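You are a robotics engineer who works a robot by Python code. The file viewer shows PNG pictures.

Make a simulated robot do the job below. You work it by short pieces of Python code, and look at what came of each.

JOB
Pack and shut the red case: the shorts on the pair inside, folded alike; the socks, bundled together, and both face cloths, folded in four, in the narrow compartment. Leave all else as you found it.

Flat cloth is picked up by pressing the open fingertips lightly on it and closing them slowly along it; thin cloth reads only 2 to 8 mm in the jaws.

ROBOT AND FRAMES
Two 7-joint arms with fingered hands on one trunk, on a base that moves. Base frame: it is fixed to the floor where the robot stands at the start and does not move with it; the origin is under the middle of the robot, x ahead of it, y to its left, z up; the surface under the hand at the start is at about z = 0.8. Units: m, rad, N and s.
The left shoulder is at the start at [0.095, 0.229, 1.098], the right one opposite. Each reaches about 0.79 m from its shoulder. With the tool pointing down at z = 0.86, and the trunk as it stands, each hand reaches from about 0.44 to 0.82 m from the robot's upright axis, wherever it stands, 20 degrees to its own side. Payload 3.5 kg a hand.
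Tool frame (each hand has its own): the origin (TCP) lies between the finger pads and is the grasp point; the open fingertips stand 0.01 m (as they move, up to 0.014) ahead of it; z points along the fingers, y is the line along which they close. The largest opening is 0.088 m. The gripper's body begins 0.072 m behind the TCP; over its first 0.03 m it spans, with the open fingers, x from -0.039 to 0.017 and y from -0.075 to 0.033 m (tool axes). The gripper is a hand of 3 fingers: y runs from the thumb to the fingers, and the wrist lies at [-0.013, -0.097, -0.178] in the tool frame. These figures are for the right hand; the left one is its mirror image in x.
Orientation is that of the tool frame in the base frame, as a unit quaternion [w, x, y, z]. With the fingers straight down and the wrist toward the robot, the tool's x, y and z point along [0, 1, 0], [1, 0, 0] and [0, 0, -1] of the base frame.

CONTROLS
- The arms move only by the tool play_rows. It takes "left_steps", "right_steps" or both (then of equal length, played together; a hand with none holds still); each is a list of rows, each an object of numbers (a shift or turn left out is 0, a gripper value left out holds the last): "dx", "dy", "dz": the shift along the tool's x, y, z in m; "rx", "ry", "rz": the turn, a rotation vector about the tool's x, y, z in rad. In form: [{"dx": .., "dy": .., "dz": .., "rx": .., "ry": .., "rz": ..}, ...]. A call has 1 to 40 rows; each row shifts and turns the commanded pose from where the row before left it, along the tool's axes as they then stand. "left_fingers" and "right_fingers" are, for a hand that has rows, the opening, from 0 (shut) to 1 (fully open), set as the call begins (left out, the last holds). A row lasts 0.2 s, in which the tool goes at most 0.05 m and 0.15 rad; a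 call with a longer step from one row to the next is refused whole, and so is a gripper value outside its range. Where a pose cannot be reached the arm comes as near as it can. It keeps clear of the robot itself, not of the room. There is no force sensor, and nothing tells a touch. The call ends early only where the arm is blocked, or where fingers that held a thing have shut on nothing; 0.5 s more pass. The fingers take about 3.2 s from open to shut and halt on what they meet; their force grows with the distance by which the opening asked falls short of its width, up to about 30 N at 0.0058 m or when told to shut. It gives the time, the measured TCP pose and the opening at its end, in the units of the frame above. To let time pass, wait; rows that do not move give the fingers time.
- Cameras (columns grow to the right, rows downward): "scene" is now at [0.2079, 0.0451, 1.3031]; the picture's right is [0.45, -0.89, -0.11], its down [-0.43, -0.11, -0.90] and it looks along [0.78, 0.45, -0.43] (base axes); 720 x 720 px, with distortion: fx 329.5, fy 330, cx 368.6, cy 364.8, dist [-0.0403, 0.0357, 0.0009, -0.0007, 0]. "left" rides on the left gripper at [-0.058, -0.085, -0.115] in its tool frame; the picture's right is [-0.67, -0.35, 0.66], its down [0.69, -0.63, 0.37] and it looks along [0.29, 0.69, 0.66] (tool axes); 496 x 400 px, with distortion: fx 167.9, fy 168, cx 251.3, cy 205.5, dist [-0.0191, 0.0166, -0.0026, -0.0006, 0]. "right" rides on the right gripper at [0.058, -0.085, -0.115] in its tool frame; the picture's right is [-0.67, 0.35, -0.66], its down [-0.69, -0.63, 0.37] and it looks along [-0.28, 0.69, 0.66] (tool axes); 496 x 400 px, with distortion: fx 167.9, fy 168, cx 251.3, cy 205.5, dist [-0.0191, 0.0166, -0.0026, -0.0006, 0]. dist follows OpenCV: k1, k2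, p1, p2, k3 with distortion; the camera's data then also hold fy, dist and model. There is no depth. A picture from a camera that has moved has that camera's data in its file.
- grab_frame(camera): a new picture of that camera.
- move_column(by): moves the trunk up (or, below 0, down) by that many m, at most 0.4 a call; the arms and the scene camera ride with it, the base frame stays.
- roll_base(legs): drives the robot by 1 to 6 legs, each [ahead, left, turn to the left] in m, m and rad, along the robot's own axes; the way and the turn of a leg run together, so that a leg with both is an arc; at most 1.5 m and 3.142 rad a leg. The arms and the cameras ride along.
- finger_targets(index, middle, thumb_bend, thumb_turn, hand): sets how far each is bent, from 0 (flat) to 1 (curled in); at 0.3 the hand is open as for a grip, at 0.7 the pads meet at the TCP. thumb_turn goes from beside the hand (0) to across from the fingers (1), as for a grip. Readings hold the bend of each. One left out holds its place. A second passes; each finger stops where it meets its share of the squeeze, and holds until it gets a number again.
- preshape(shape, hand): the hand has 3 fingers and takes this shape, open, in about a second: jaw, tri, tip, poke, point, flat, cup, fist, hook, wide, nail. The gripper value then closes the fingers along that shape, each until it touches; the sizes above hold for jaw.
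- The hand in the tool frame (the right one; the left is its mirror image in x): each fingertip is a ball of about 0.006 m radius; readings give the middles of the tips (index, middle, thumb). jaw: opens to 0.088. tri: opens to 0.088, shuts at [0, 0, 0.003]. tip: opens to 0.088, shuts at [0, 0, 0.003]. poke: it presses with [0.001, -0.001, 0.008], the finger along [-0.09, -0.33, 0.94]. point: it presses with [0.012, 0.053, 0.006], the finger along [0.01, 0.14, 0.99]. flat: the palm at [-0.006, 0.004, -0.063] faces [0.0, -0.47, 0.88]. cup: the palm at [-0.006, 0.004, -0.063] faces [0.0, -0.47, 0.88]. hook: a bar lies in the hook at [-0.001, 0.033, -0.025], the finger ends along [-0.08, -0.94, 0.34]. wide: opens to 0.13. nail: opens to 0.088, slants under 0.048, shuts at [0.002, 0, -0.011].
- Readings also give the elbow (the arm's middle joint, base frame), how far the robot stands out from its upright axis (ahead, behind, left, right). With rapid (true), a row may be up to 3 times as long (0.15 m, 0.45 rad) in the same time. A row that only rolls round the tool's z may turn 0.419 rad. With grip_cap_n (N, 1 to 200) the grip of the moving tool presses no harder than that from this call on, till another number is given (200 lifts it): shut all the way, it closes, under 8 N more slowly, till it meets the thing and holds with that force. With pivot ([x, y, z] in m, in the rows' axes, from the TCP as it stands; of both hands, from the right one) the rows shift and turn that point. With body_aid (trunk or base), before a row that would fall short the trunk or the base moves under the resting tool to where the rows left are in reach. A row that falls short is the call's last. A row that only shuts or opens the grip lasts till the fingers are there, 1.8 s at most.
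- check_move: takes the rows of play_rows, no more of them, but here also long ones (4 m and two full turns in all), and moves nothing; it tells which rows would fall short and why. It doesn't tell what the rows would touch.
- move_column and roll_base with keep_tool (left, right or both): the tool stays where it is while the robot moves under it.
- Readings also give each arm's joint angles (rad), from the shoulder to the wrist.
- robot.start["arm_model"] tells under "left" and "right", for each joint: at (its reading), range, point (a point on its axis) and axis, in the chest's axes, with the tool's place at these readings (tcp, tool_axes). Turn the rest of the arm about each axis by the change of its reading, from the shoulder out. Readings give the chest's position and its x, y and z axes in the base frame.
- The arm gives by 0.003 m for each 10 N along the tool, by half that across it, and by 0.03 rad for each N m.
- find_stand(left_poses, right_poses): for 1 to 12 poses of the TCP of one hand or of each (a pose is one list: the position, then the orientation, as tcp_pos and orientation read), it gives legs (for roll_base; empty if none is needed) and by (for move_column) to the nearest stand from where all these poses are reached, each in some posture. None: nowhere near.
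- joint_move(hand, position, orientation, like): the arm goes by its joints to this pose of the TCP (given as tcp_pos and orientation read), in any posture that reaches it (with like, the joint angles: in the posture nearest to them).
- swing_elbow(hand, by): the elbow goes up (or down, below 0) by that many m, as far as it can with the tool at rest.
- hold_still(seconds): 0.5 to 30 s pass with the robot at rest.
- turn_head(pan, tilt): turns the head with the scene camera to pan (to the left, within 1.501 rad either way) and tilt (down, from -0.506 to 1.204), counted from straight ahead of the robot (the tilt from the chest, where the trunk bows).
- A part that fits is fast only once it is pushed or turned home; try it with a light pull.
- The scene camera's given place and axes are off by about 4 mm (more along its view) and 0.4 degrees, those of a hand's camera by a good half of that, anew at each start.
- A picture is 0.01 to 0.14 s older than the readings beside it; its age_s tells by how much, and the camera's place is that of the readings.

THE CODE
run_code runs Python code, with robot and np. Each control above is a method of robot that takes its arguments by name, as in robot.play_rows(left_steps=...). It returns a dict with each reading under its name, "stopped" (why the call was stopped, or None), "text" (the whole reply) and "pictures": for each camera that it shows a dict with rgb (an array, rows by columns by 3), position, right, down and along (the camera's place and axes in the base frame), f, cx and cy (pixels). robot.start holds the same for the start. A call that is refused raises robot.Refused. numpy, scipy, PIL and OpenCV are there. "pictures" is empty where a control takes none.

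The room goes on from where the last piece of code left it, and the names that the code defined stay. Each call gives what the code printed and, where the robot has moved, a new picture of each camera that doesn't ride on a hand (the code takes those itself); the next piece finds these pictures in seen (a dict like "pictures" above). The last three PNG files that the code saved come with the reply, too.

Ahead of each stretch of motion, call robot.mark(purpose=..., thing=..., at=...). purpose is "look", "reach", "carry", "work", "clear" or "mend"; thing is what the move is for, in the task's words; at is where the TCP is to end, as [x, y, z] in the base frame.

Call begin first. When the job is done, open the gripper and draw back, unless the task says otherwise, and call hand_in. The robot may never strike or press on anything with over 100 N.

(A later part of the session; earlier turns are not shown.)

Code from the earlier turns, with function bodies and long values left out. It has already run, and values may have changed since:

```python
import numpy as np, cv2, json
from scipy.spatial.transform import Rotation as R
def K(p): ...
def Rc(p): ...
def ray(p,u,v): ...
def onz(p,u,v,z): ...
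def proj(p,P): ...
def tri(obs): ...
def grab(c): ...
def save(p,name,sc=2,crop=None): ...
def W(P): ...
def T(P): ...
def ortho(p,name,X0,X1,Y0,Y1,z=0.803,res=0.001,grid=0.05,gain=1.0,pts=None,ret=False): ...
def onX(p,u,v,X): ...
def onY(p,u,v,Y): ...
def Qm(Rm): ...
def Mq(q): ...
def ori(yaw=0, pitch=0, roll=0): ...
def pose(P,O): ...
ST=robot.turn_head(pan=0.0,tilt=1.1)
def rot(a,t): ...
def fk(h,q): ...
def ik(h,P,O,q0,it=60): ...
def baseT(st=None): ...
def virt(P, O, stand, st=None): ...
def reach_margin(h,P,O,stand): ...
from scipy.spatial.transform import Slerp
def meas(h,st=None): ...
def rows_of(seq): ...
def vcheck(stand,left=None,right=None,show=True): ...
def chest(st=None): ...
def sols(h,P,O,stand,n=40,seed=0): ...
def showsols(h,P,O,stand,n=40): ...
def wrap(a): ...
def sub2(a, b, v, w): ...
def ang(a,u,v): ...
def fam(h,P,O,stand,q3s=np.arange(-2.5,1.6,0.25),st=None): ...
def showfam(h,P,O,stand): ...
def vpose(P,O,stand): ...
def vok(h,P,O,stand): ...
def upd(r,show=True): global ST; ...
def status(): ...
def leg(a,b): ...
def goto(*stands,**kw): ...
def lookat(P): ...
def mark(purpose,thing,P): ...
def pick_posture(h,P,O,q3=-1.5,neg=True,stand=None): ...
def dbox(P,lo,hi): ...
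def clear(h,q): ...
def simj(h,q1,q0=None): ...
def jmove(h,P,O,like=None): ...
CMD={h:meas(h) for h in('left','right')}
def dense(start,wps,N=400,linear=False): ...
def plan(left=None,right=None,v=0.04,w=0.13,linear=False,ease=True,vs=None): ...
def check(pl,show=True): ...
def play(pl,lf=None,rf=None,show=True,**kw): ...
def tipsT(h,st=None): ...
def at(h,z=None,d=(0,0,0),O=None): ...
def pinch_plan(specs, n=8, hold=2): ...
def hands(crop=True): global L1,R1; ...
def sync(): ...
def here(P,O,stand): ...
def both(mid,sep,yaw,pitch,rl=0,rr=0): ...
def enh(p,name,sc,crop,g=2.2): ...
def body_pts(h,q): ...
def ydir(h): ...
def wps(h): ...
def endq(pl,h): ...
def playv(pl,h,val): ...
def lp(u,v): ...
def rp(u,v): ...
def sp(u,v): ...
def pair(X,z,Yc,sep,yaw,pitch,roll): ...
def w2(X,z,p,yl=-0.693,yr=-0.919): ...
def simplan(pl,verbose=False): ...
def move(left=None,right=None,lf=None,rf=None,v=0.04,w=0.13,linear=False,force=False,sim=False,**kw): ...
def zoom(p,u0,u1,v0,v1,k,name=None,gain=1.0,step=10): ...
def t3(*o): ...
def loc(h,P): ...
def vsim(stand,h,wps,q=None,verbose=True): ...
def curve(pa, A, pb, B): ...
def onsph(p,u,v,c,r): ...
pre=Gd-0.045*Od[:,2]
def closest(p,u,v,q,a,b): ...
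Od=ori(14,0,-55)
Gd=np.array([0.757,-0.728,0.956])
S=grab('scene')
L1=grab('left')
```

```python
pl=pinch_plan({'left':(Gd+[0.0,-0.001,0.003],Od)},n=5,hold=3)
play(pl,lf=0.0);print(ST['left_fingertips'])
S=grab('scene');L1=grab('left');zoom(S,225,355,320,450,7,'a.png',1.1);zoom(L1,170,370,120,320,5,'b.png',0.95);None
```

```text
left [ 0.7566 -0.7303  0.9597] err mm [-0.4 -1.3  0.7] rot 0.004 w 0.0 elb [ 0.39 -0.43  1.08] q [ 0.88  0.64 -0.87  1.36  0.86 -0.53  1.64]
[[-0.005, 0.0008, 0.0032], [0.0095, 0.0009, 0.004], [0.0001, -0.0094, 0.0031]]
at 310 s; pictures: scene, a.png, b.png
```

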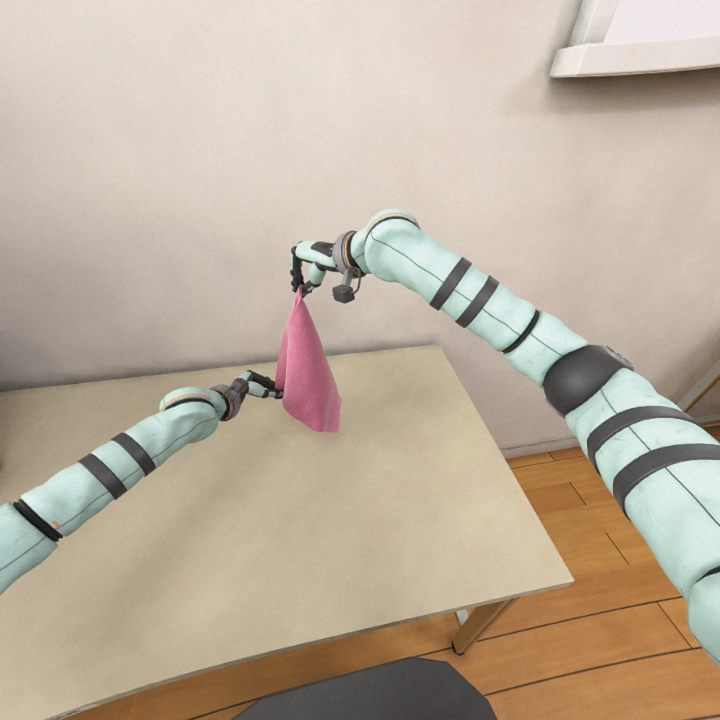

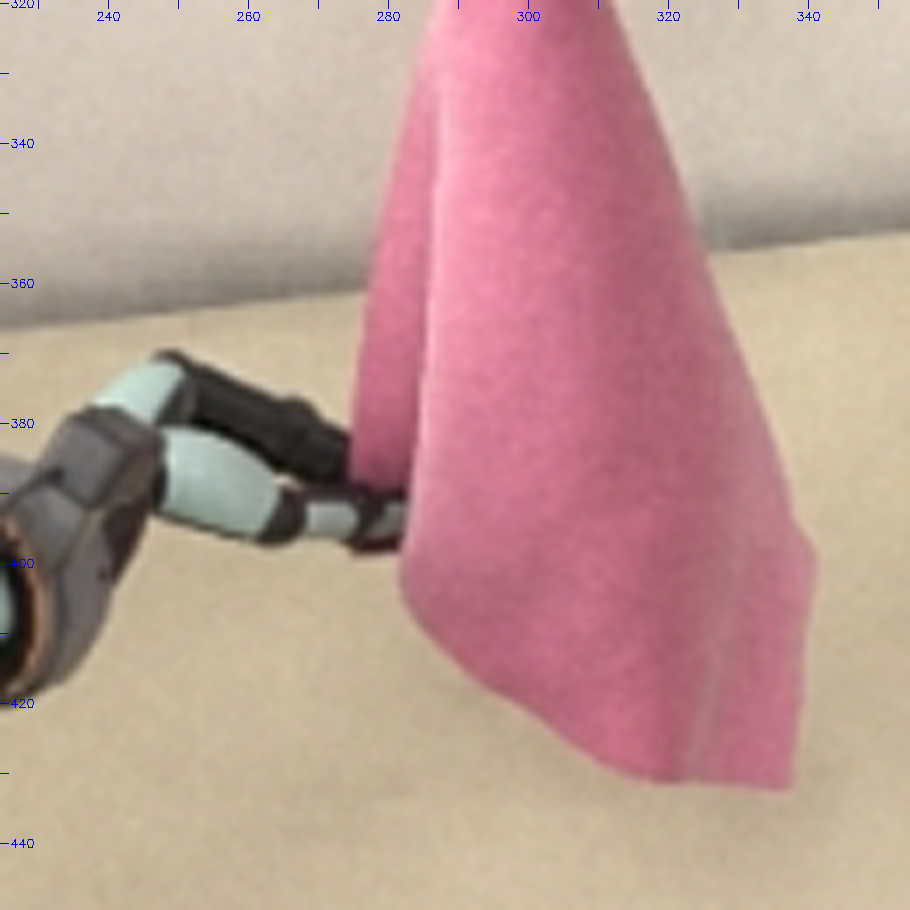

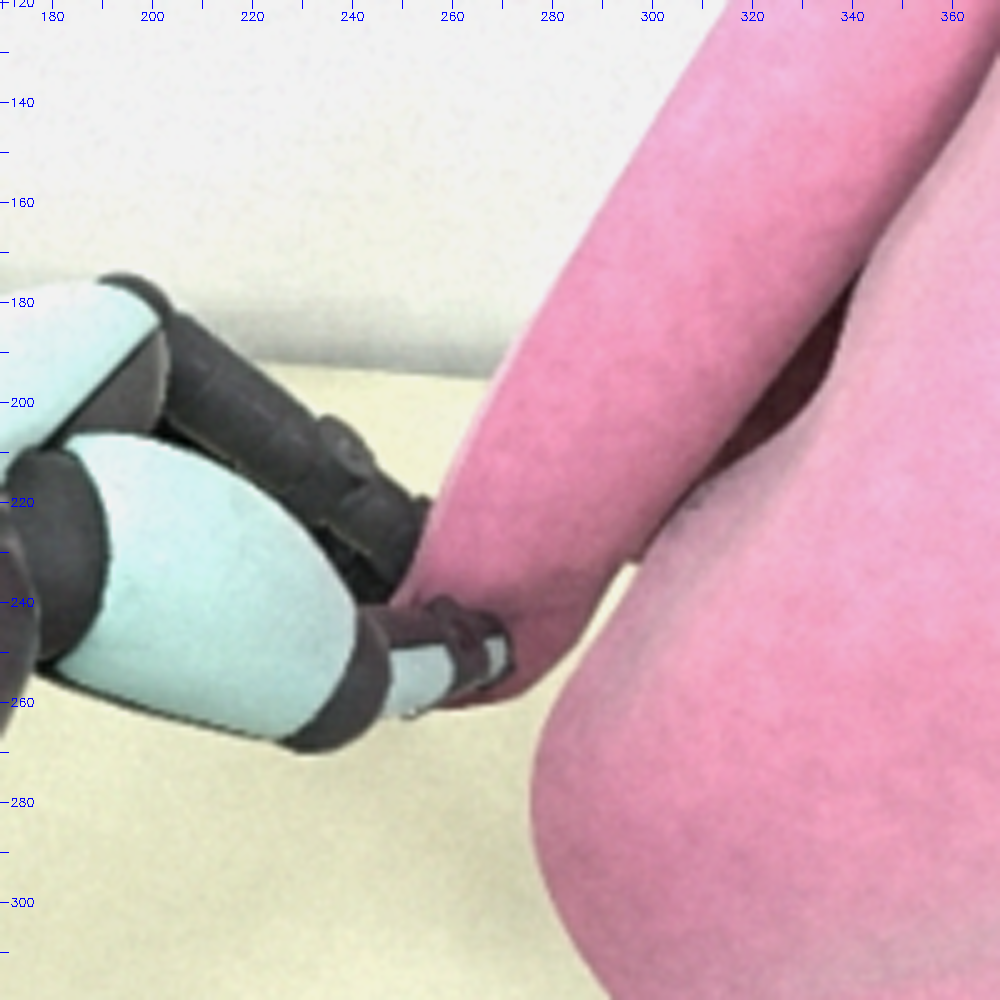

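```python
from scipy.interpolate import PchipInterpolator as PC
from scipy.spatial.transform import RotationSpline
def two(keys,n,ease=True):
    # keys: list of (t, mid, direction A->D, length, Oleft, Oright); the first is the present pose
    pl0,ol0=CMD['left'];pr0,or0=CMD['right'];d=pl0-pr0
    K=[(0,(pl0+pr0)/2,d/np.linalg.norm(d),np.linalg.norm(d),ol0,or0)]+keys
    t=np.array([k[0] for k in K],float);t/=t[-1]
    M=PC(t,np.array([k[1] for k in K],float));Dv=PC(t,np.array([np.array(k[2],float)/np.linalg.norm(k[2]) for k in K]));Ln=PC(t,[k[3] for k in K])
    sl=Slerp(t,R.from_matrix([k[4] for k in K]));sr=Slerp(t,R.from_matrix([k[5] for k in K]))
    wt=np.ones(n)
    if ease: wt[0]=0.4;wt[1]=0.8;wt[-2]=0.75;wt[-1]=0.35
    s=np.minimum(1,np.cumsum(wt)/wt.sum());out={'left':[CMD['left']],'right':[CMD['right']]}
    for x in s:
        d=Dv(x);d=d/np.linalg.norm(d)*Ln(x)/2
        out['left'].append((M(x)+d,sl(x).as_matrix()));out['right'].append((M(x)-d,sr(x).as_matrix()))
    return out
def steps(pl):
    for h,s in pl.items(): print(h,'max step',round(max(np.linalg.norm(a[0]-b[0]) for a,b in zip(s[:-1],s[1:])),3),round(max(R.from_matrix(a[1].T@b[1]).magnitude() for a,b in zip(s[:-1],s[1:])),3))
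Y0=-0.61;Xc=0.622
spread=[(1,[0.725,-0.725,1.10],[0.35,0.6,-0.72],0.228,ori(-18,0,-30),ori(60,22,-5)),
        (2,[0.675,-0.665,1.125],[0.78,0.48,-0.40],0.226,ori(-52,0,-5),ori(76,12,-14)),
        (3,[Xc,Y0,1.10],[1,0,0],0.228,ori(-88,0,18),ori(90,0,-25))]
pl=two(spread,21);steps(pl);print(simplan(pl,True),check(pl))
rest=[(4,[Xc,Y0-0.04,1.04],[1,0,0],0.228,ori(-88,0,20),ori(90,0,-25)),
      (5,[Xc,Y0-0.19,0.90],[1,0,0],0.23,ori(-88,-5,28),ori(90,5,-20)),
      (6,[Xc,Y0-0.10,0.89],[1,0,0],0.232,ori(-88,8,26),ori(90,-8,-25)),
      (7,[Xc,Y0-0.03,0.83],[1,0,0],0.234,ori(-88,18,24),ori(90,-15,-25)),
      (7.5,[Xc,Y0+0.03,0.835],[1,0,0],0.234,ori(-88,18,24),ori(90,-15,-25))]
pl2=two(spread+rest,40,False);print(simplan(pl2,True))
pl3={h:[s[0]]+s[4::2] for h,s in pl2.items()};check(pl2)
```

```text
left max step 0.016 0.115
right max step 0.026 0.056
left rows 21 clear {'lid': 0.385, 'case': 0.333, 'wall': 0.246, 'tab': 0.181} err 0.0002 q4max 1.32 q [ 1.28  0.87 -0.82  1.16  2.2  -1.47 -0.76]
right rows 21 clear {'lid': 0.587, 'case': 0.529, 'wall': 0.298, 'tab': 0.341} err 0.0001 q4max 1.82 q [ 1.55  0.24 -1.12  1.72  1.38 -1.37  0.5 ]
['every row is in reach']
True True
left rows 40 clear {'lid': 0.315, 'case': 0.294, 'wall': 0.246, 'tab': 0.073} err 0.0002 q4max 1.3 q [ 0.94  0.46 -0.48  0.36  2.33 -1.31 -1.83]
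right rows 40 clear {'lid': 0.522, 'case': 0.427, 'wall': 0.305, 'tab': 0.114} err 0.0002 q4max 2.03 q [ 1.17 -0.19 -1.4   1.06  0.98 -1.14  0.19]
True
['every row is in reach']
at 311 s; pictures: scene
```

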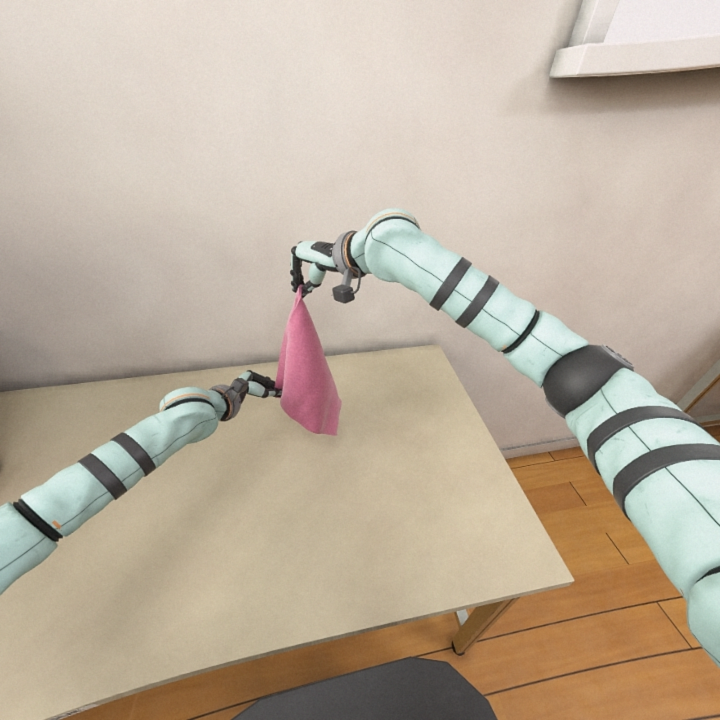

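```python
Y0=-0.63;Xc=0.602
spread=[(1,[0.72,-0.73,1.10],[0.35,0.6,-0.72],0.228,ori(-18,0,-30),ori(60,22,-5)),
        (2,[0.665,-0.675,1.125],[0.78,0.48,-0.40],0.226,ori(-50,0,-5),ori(76,12,-14)),
        (3,[Xc,Y0,1.10],[1,0,0],0.228,ori(-84,0,18),ori(90,0,-25))]
pl=two(spread,21);assert simplan(pl,True) and check(pl)
mark('work','pink face cloth',[Xc+0.114,Y0,1.10])
play(pl);lookat([0.60,-0.70,0.88])
print(ST['left_fingertips'],ST['right_fingertips'])
S=grab('scene');hands(False)
```

```text
left rows 21 clear {'lid': 0.4, 'case': 0.332, 'wall': 0.253, 'tab': 0.181} err 0.0002 q4max 1.35 q [ 1.27  0.92 -0.87  1.35  2.11 -1.36 -0.59]
right rows 21 clear {'lid': 0.614, 'case': 0.547, 'wall': 0.298, 'tab': 0.341} err 0.0 q4max 1.91 q [ 1.54  0.29 -1.13  1.85  1.37 -1.41  0.59]
['every row is in reach']
left [ 0.7146 -0.6311  1.101 ] err mm [-1.4 -1.1  1. ] rot 0.005 w 0.0 elb [ 0.42 -0.39  1.22] q [ 1.27  0.93 -0.86  1.37  2.1  -1.37 -0.56]
right [ 0.4865 -0.6306  1.1028] err mm [-1.5 -0.6  2.8] rot 0.003 w 0.0 elb [ 0.47 -1.01  1.23] q [ 1.55  0.3  -1.13  1.87  1.38 -1.42  0.61]
[[-0.0056, 0.0021, 0.0032], [0.0096, 0.0007, 0.0031], [-0.0008, -0.0063, 0.002]] [[0.0065, 0.0024, 0.0028], [-0.009, -0.0018, 0.0021], [0.0011, -0.009, 0.003]]
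at 317 s; pictures: scene, hands.png
```

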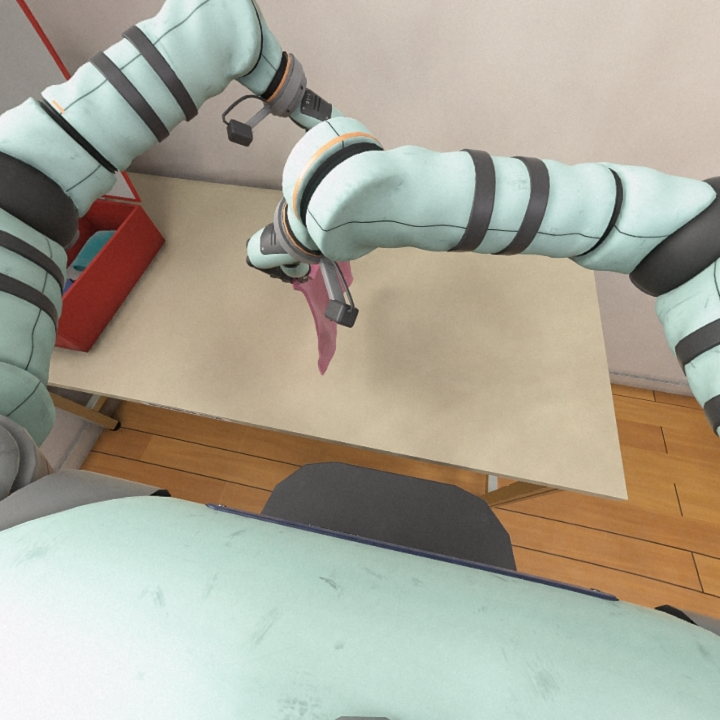

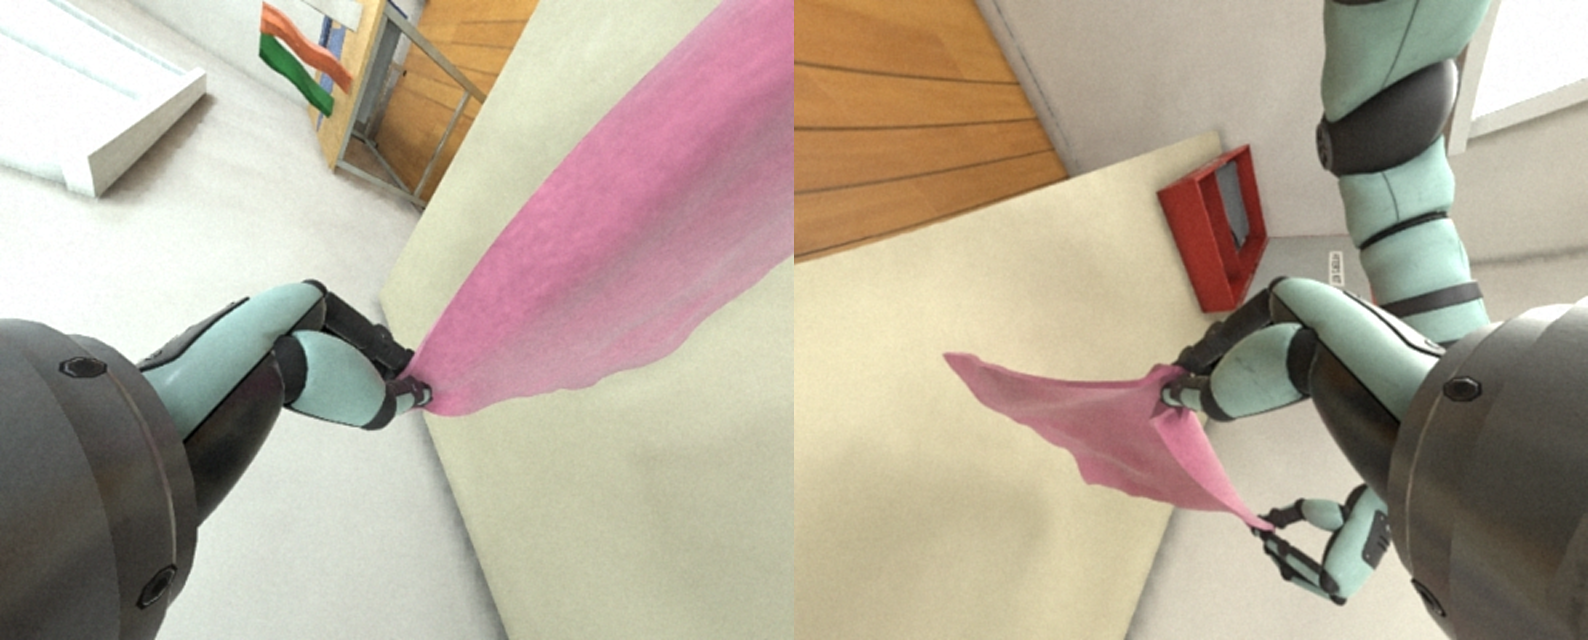

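```python
S=grab('scene');L1=grab('left');R1=grab('right')
zoom(S,275,375,250,390,7,'a.png',1.2);zoom(R1,80,320,200,350,5,'b.png',1.1);zoom(L1,230,496,100,280,4,'c.png',1.0);None
```

```text
at 317 s; pictures: a.png, b.png, c.png
```

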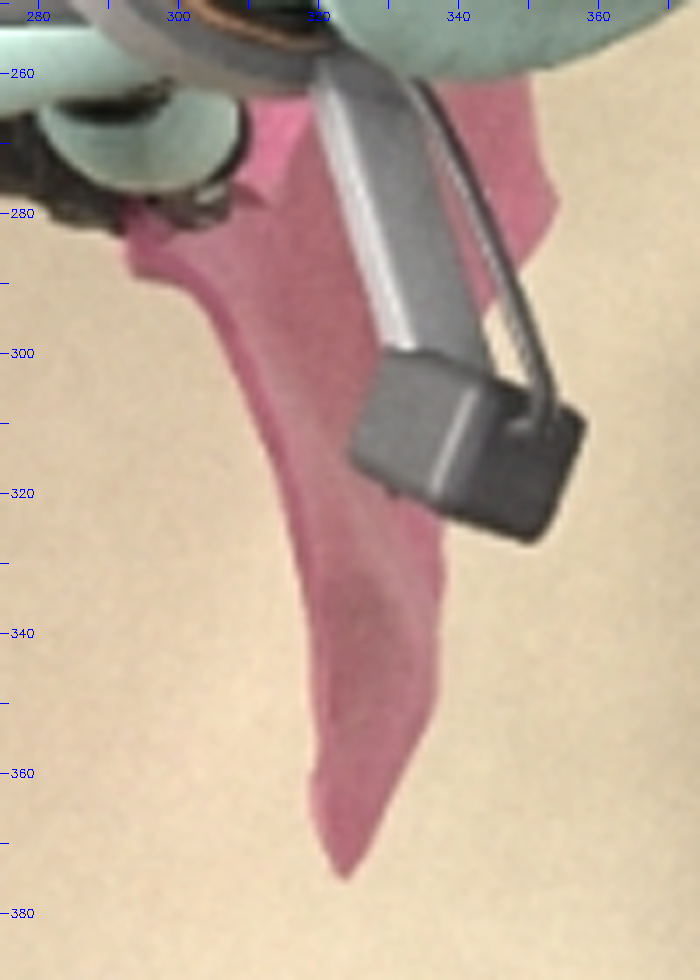

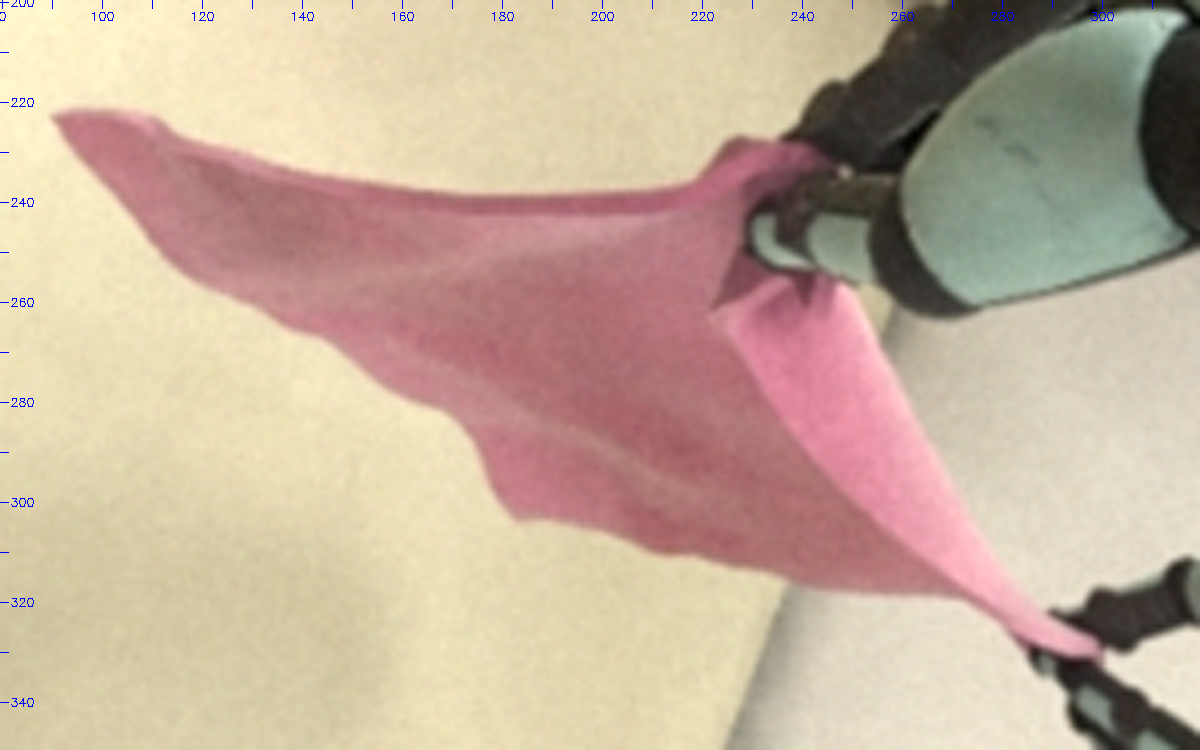

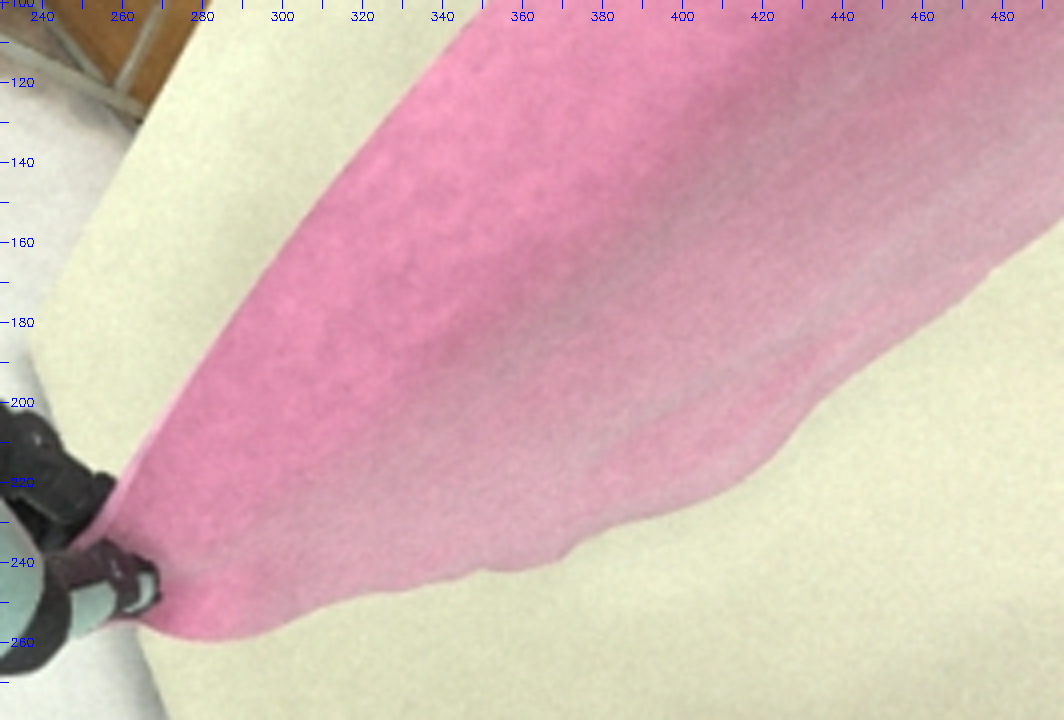

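```python
t3((S,323.7,375.3),(R1,89.7,222.7));t3((S,354.3,278.5),(R1,183,303.7));t3((S,337,350),(R1,113,251));t3((S,312.5,279),(R1,222,261))
```

```text
[ 0.4549 -0.6467  0.8785] [0.002, 0.002]
[ 0.6978 -0.6482  0.8712] [0.0017, 0.0017]
[ 0.4914 -0.6642  0.915 ] [0.0, 0.0]
[ 0.5129 -0.6405  1.0698] [0.0021, 0.0021]
at 317 s; pictures: none, as the robot has not moved
```

```python
Xc=0.603
layk=[(0.9,[Xc,-0.625,1.045],[1,0,0],0.229,ori(-84,0,20),ori(90,0,-25)),
      (1.6,[Xc,-0.675,1.005],[1,0,0],0.229,ori(-84,0,22),ori(90,2,-25)),
      (3.0,[Xc,-0.755,0.945],[1,0,0],0.23,ori(-83,0,26),ori(90,5,-23)),
      (4.2,[Xc,-0.825,0.895],[1,0,0],0.231,ori(-82,0,30),ori(90,6,-22))]
pl=two(layk,17);steps(pl);assert simplan(pl,True) and check(pl)
mark('work','pink face cloth',[Xc+0.115,-0.825,0.895])
play(pl)
print(ST['left_fingertips'],ST['right_fingertips'])
S=grab('scene');hands(False);ortho(S,'o1.png',0.38,0.85,-0.98,-0.55,z=0.804,res=0.0006)
```

```text
left max step 0.03 0.016
right max step 0.03 0.014
left rows 17 clear {'lid': 0.422, 'case': 0.348, 'wall': 0.339, 'tab': 0.16} err 0.0 q4max 1.38 q [ 1.08  0.35 -1.06  1.14  1.19 -0.78 -0.46]
right rows 17 clear {'lid': 0.605, 'case': 0.523, 'wall': 0.549, 'tab': 0.159} err 0.0001 q4max 2.13 q [ 0.9   0.86 -1.32  2.12  0.84 -0.77  0.16]
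['every row is in reach']
left [ 0.7166 -0.8284  0.8952] err mm [-1.9 -3.4  0.2] rot 0.013 w 0.0 elb [ 0.43 -0.53  1.1 ] q [ 1.09  0.36 -1.06  1.16  1.18 -0.8  -0.42]
right [ 0.4871 -0.8267  0.8983] err mm [-0.4 -1.7  3.3] rot 0.004 w 0.0 elb [ 0.37 -1.22  1.11] q [ 0.9   0.87 -1.32  2.14  0.84 -0.78  0.17]
[[-0.0056, 0.0021, 0.0032], [0.0096, 0.0007, 0.0031], [-0.0012, -0.005, 0.0016]] [[0.0065, 0.0024, 0.0028], [-0.009, -0.0018, 0.0021], [0.0013, -0.0088, 0.0031]]
at 321 s; pictures: scene, hands.png, o1.png
```

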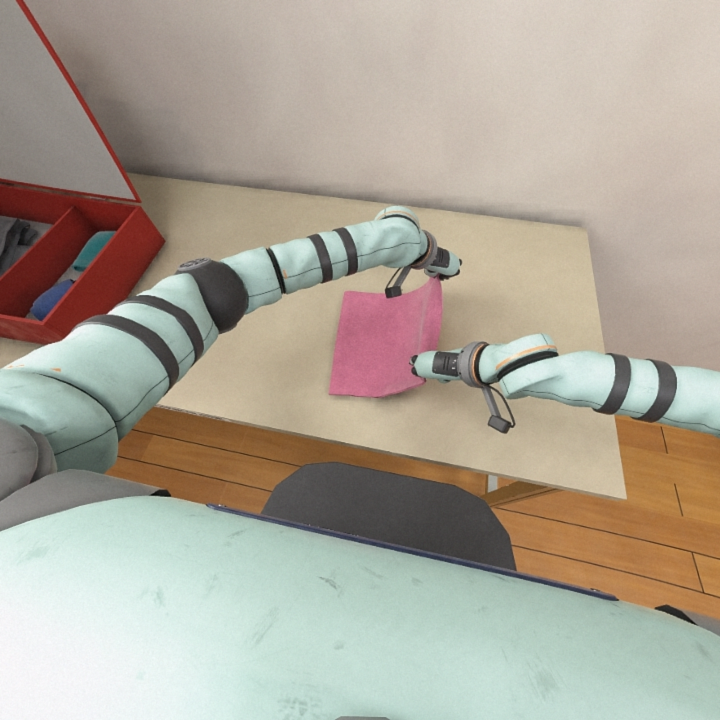

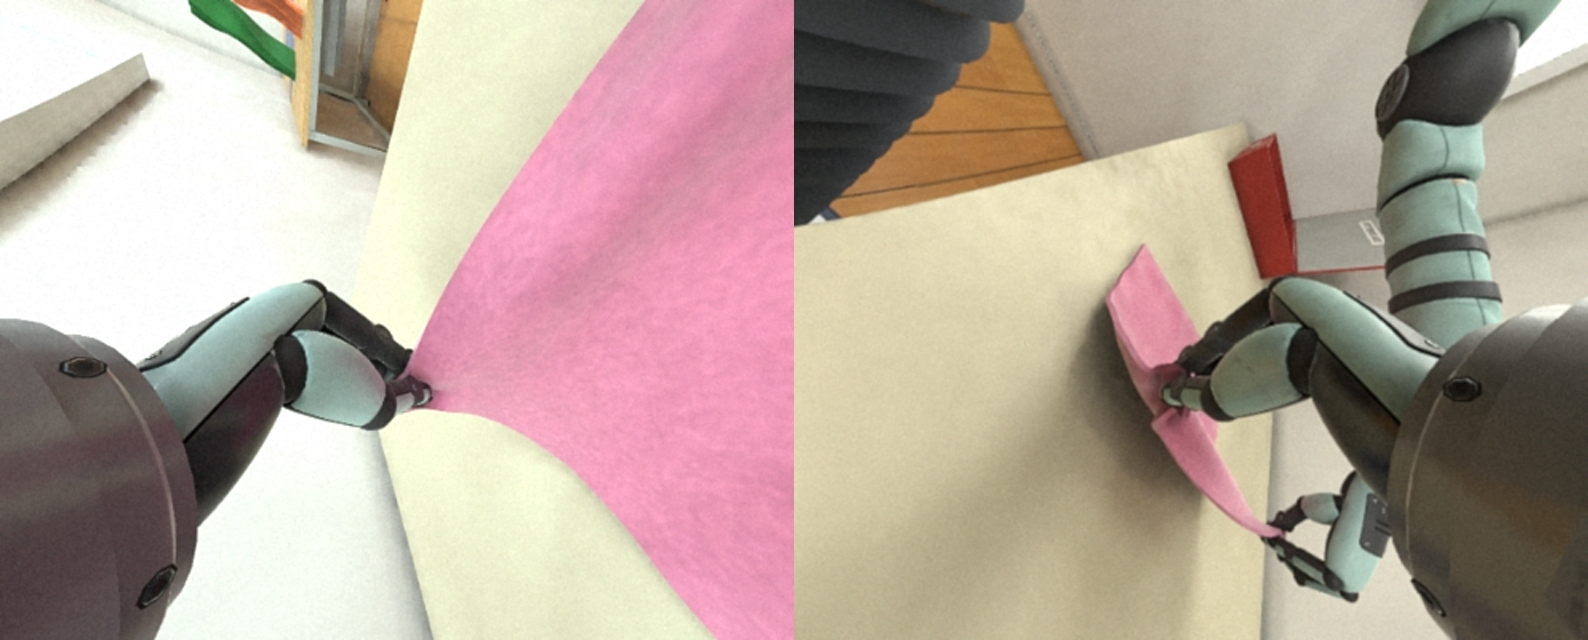

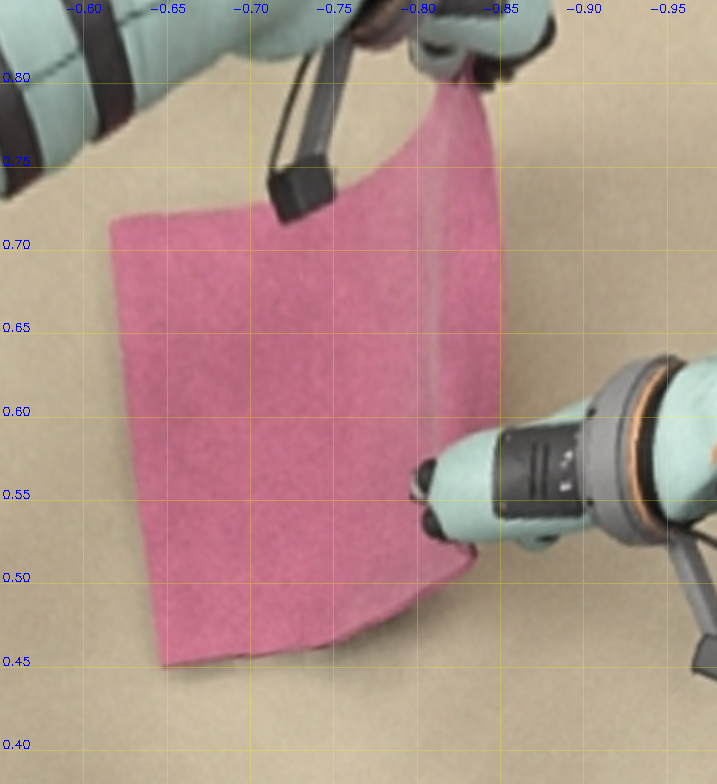

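```python
def key(t,L,Rr,Ol,Or):
    L=np.array(L,float);Rr=np.array(Rr,float);d=L-Rr;return (t,(L+Rr)/2,d,np.linalg.norm(d),Ol,Or)
fk1=[key(1.0,[0.713,-0.752,0.908],[0.481,-0.775,0.902],ori(-83,5,26),ori(93,0,-22)),
     key(2.0,[0.708,-0.680,0.880],[0.475,-0.715,0.874],ori(-83.5,12,21),ori(96,-7,-22)),
     key(3.0,[0.704,-0.640,0.829],[0.470,-0.680,0.829],ori(-83.5,18,18),ori(96.5,-12,-22))]
pl=two(fk1,15);steps(pl);assert simplan(pl,True) and check(pl)
mark('work','pink face cloth',[0.704,-0.640,0.829])
play(pl)
print(ST['left_fingertips'],ST['right_fingertips'])
S=grab('scene');hands(False);ortho(S,'o1.png',0.38,0.85,-0.93,-0.5,z=0.808,res=0.0006)
```

```text
left max step 0.019 0.034
right max step 0.016 0.03
left rows 15 clear {'lid': 0.383, 'case': 0.325, 'wall': 0.342, 'tab': 0.076} err 0.0002 q4max 1.28 q [ 0.77  0.55 -0.67  0.88  2.19 -1.02 -1.49]
right rows 15 clear {'lid': 0.629, 'case': 0.532, 'wall': 0.572, 'tab': 0.113} err 0.0002 q4max 2.12 q [ 1.09  0.21 -1.49  1.62  0.95 -1.12  0.26]
['every row is in reach']
left [ 0.7006 -0.6416  0.8291] err mm [-3.4 -1.6  0.1] rot 0.01 w 0.0 elb [ 0.37 -0.44  1.05] q [ 0.75  0.57 -0.66  0.95  2.14 -1.   -1.44]
right [ 0.469  -0.6808  0.8322] err mm [-1.  -0.8  3.2] rot 0.005 w 0.0 elb [ 0.42 -1.03  1.08] q [ 1.1   0.23 -1.49  1.65  0.96 -1.14  0.28]
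[[-0.0056, 0.0021, 0.0032], [0.0096, 0.0007, 0.0031], [-0.0012, -0.005, 0.0016]] [[0.0065, 0.0024, 0.0028], [-0.009, -0.0018, 0.0021], [0.0021, -0.0095, 0.0025]]
at 324 s; pictures: scene, hands.png, o1.png
```

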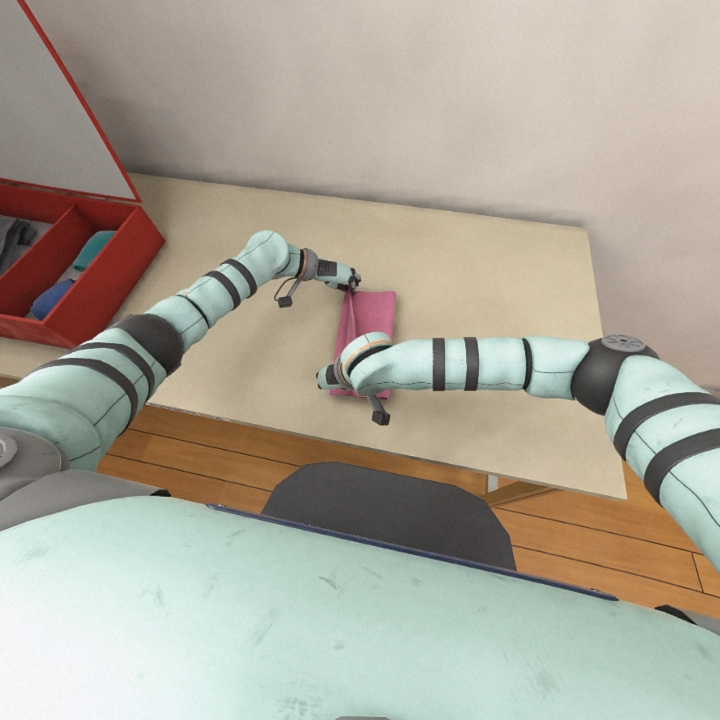

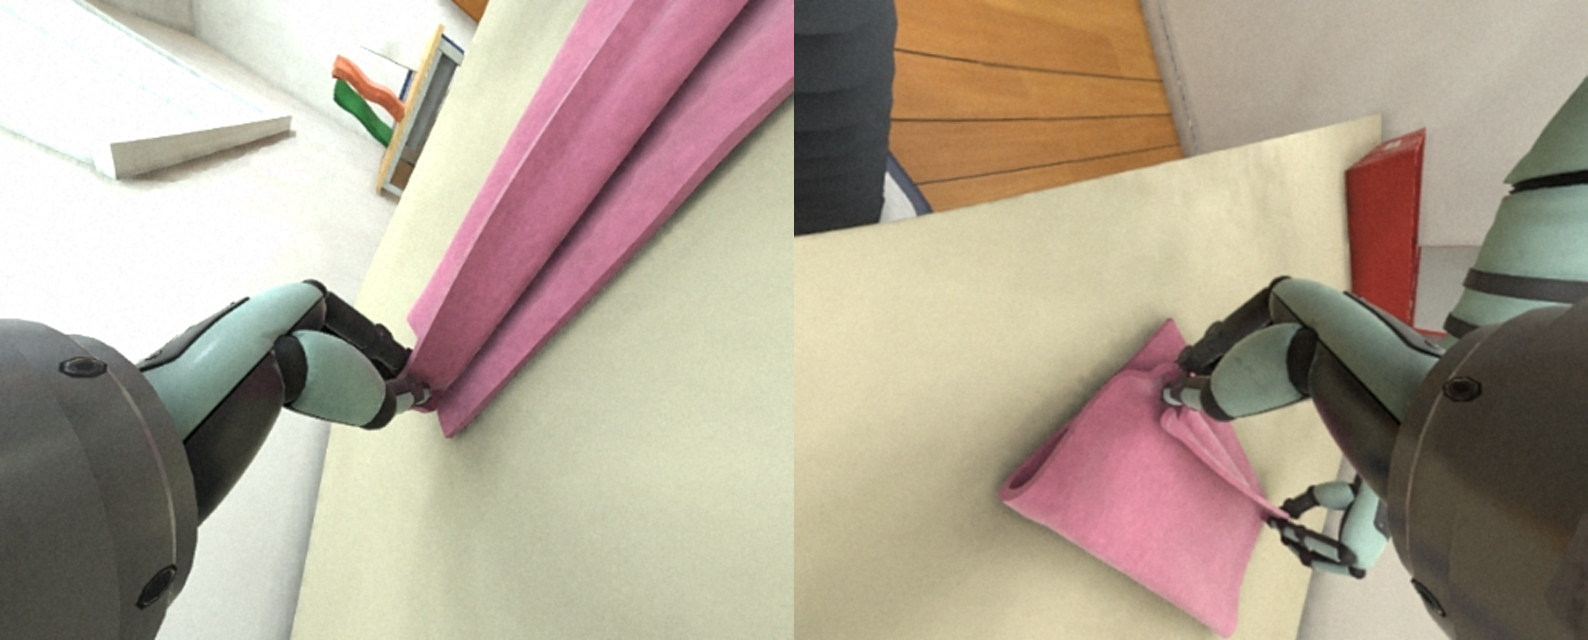

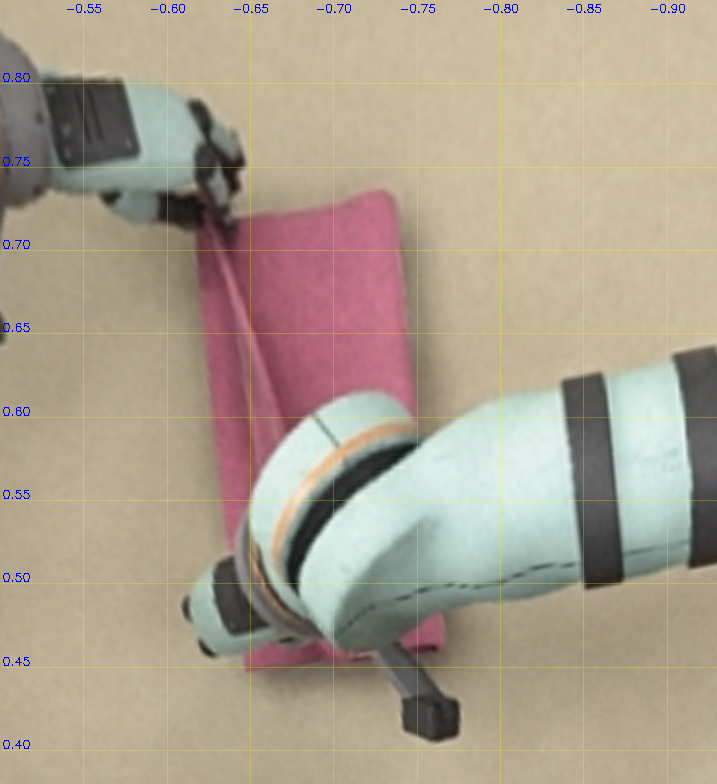

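```python
dS=np.array([-0.11,0.994,0])
pl={}
for h,ex in (('left',[0,0,0]),('right',[0.012,0,-0.002])):
    p0,o0=CMD[h];seq=[CMD[h]]
    for a,up in zip([0,0,0.08,0.22,0.42,0.66,0.9,1.15,1.35,1.45],[0,0,0,0,0,0,0.001,0.008,0.022,0.035]):
        seq.append((p0+dS*0.056*a+np.array(ex)*min(1,a*2.5)+[0,0,up],o0))
    pl[h]=seq
assert simplan(pl,True) and check(pl)
mark('clear','pink face cloth',pl['left'][-1][0])
play(pl,lf=0.03,rf=0.03)
S=grab('scene');hands(False);ortho(S,'o1.png',0.38,0.85,-0.93,-0.5,z=0.81,res=0.0006)
```

```text
left rows 10 clear {'lid': 0.316, 'case': 0.283, 'wall': 0.354, 'tab': 0.076} err 0.0001 q4max 0.97 q [ 0.72  0.72 -0.58  0.97  2.28 -1.18 -1.45]
right rows 10 clear {'lid': 0.561, 'case': 0.452, 'wall': 0.575, 'tab': 0.111} err 0.0001 q4max 1.62 q [ 1.2  -0.02 -1.43  1.37  1.07 -1.16  0.23]
['every row is in reach']
left [ 0.6932 -0.5602  0.8653] err mm [-1.8 -0.9  1.3] rot 0.007 w 0.0304 elb [ 0.35 -0.39  1.07] q [ 0.71  0.75 -0.61  1.03  2.28 -1.13 -1.42]
right [ 0.4704 -0.6001  0.8653] err mm [-2.7 -0.8  3.3] rot 0.007 w 0.0302 elb [ 0.42 -0.95  1.1 ] q [ 1.2  -0.01 -1.43  1.41  1.08 -1.19  0.26]
at 328 s; pictures: scene, hands.png, o1.png
```

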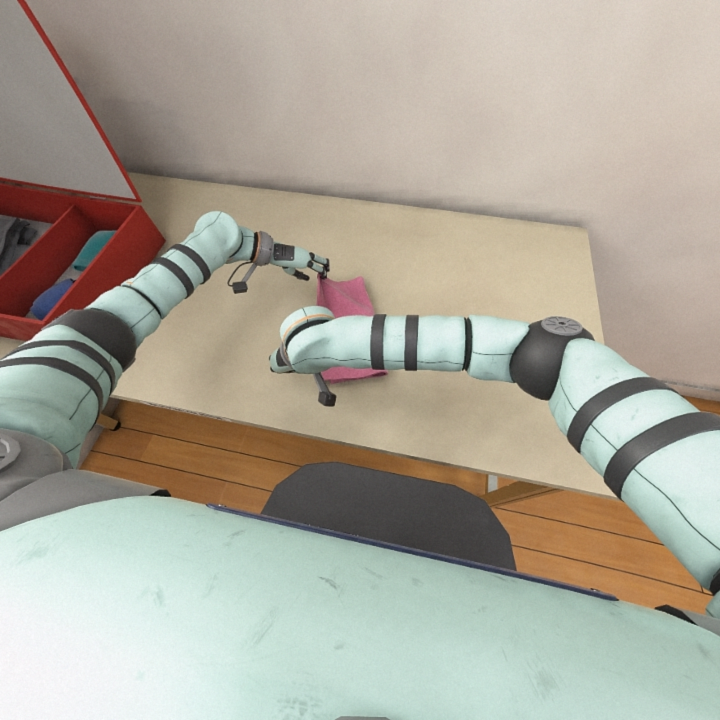

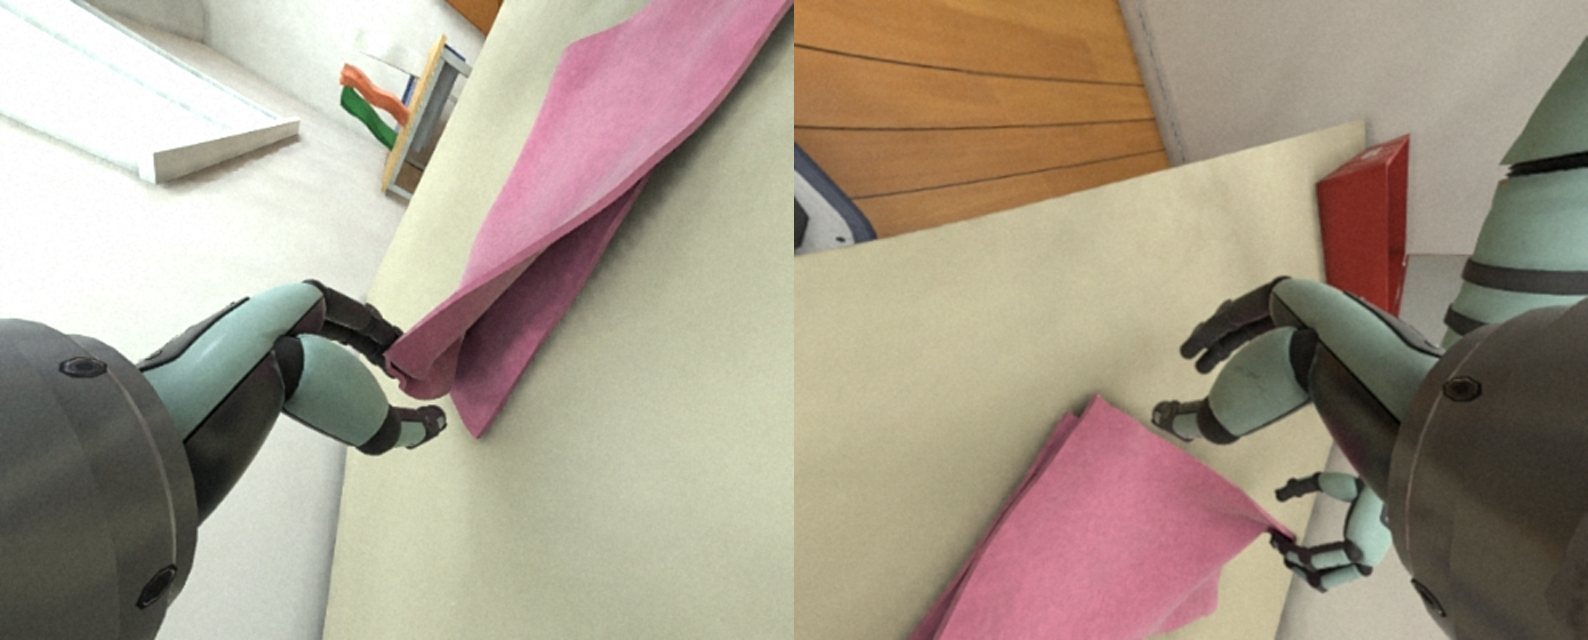

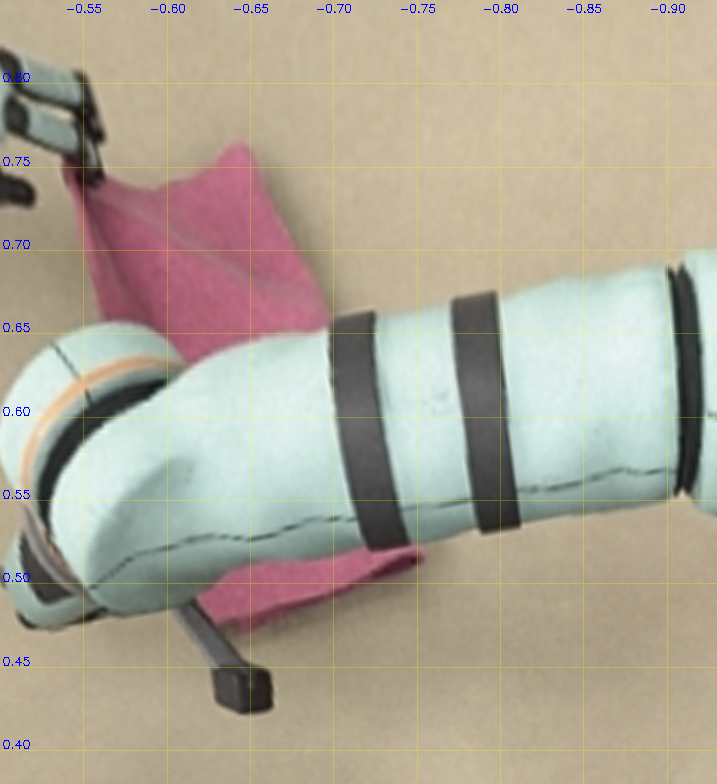

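```python
S=grab('scene');L1=grab('left');R1=grab('right');print(ST['left_fingertips']);print(tipsT('left'))
zoom(L1,205,325,180,285,9,'a.png',1.6);zoom(R1,230,360,280,390,8,'b.png',1.3);zoom(S,280,390,240,330,9,'c.png',1.3);None
```

```text
[[-0.0054, 0.0209, 0.0033], [0.0093, 0.0208, 0.0031], [0.0007, -0.0222, 0.0018]]
[[ 0.6917 -0.5819  0.8671]
 [ 0.7053 -0.5788  0.8715]
 [ 0.692  -0.5395  0.8571]]
at 328 s; pictures: a.png, b.png, c.png
```

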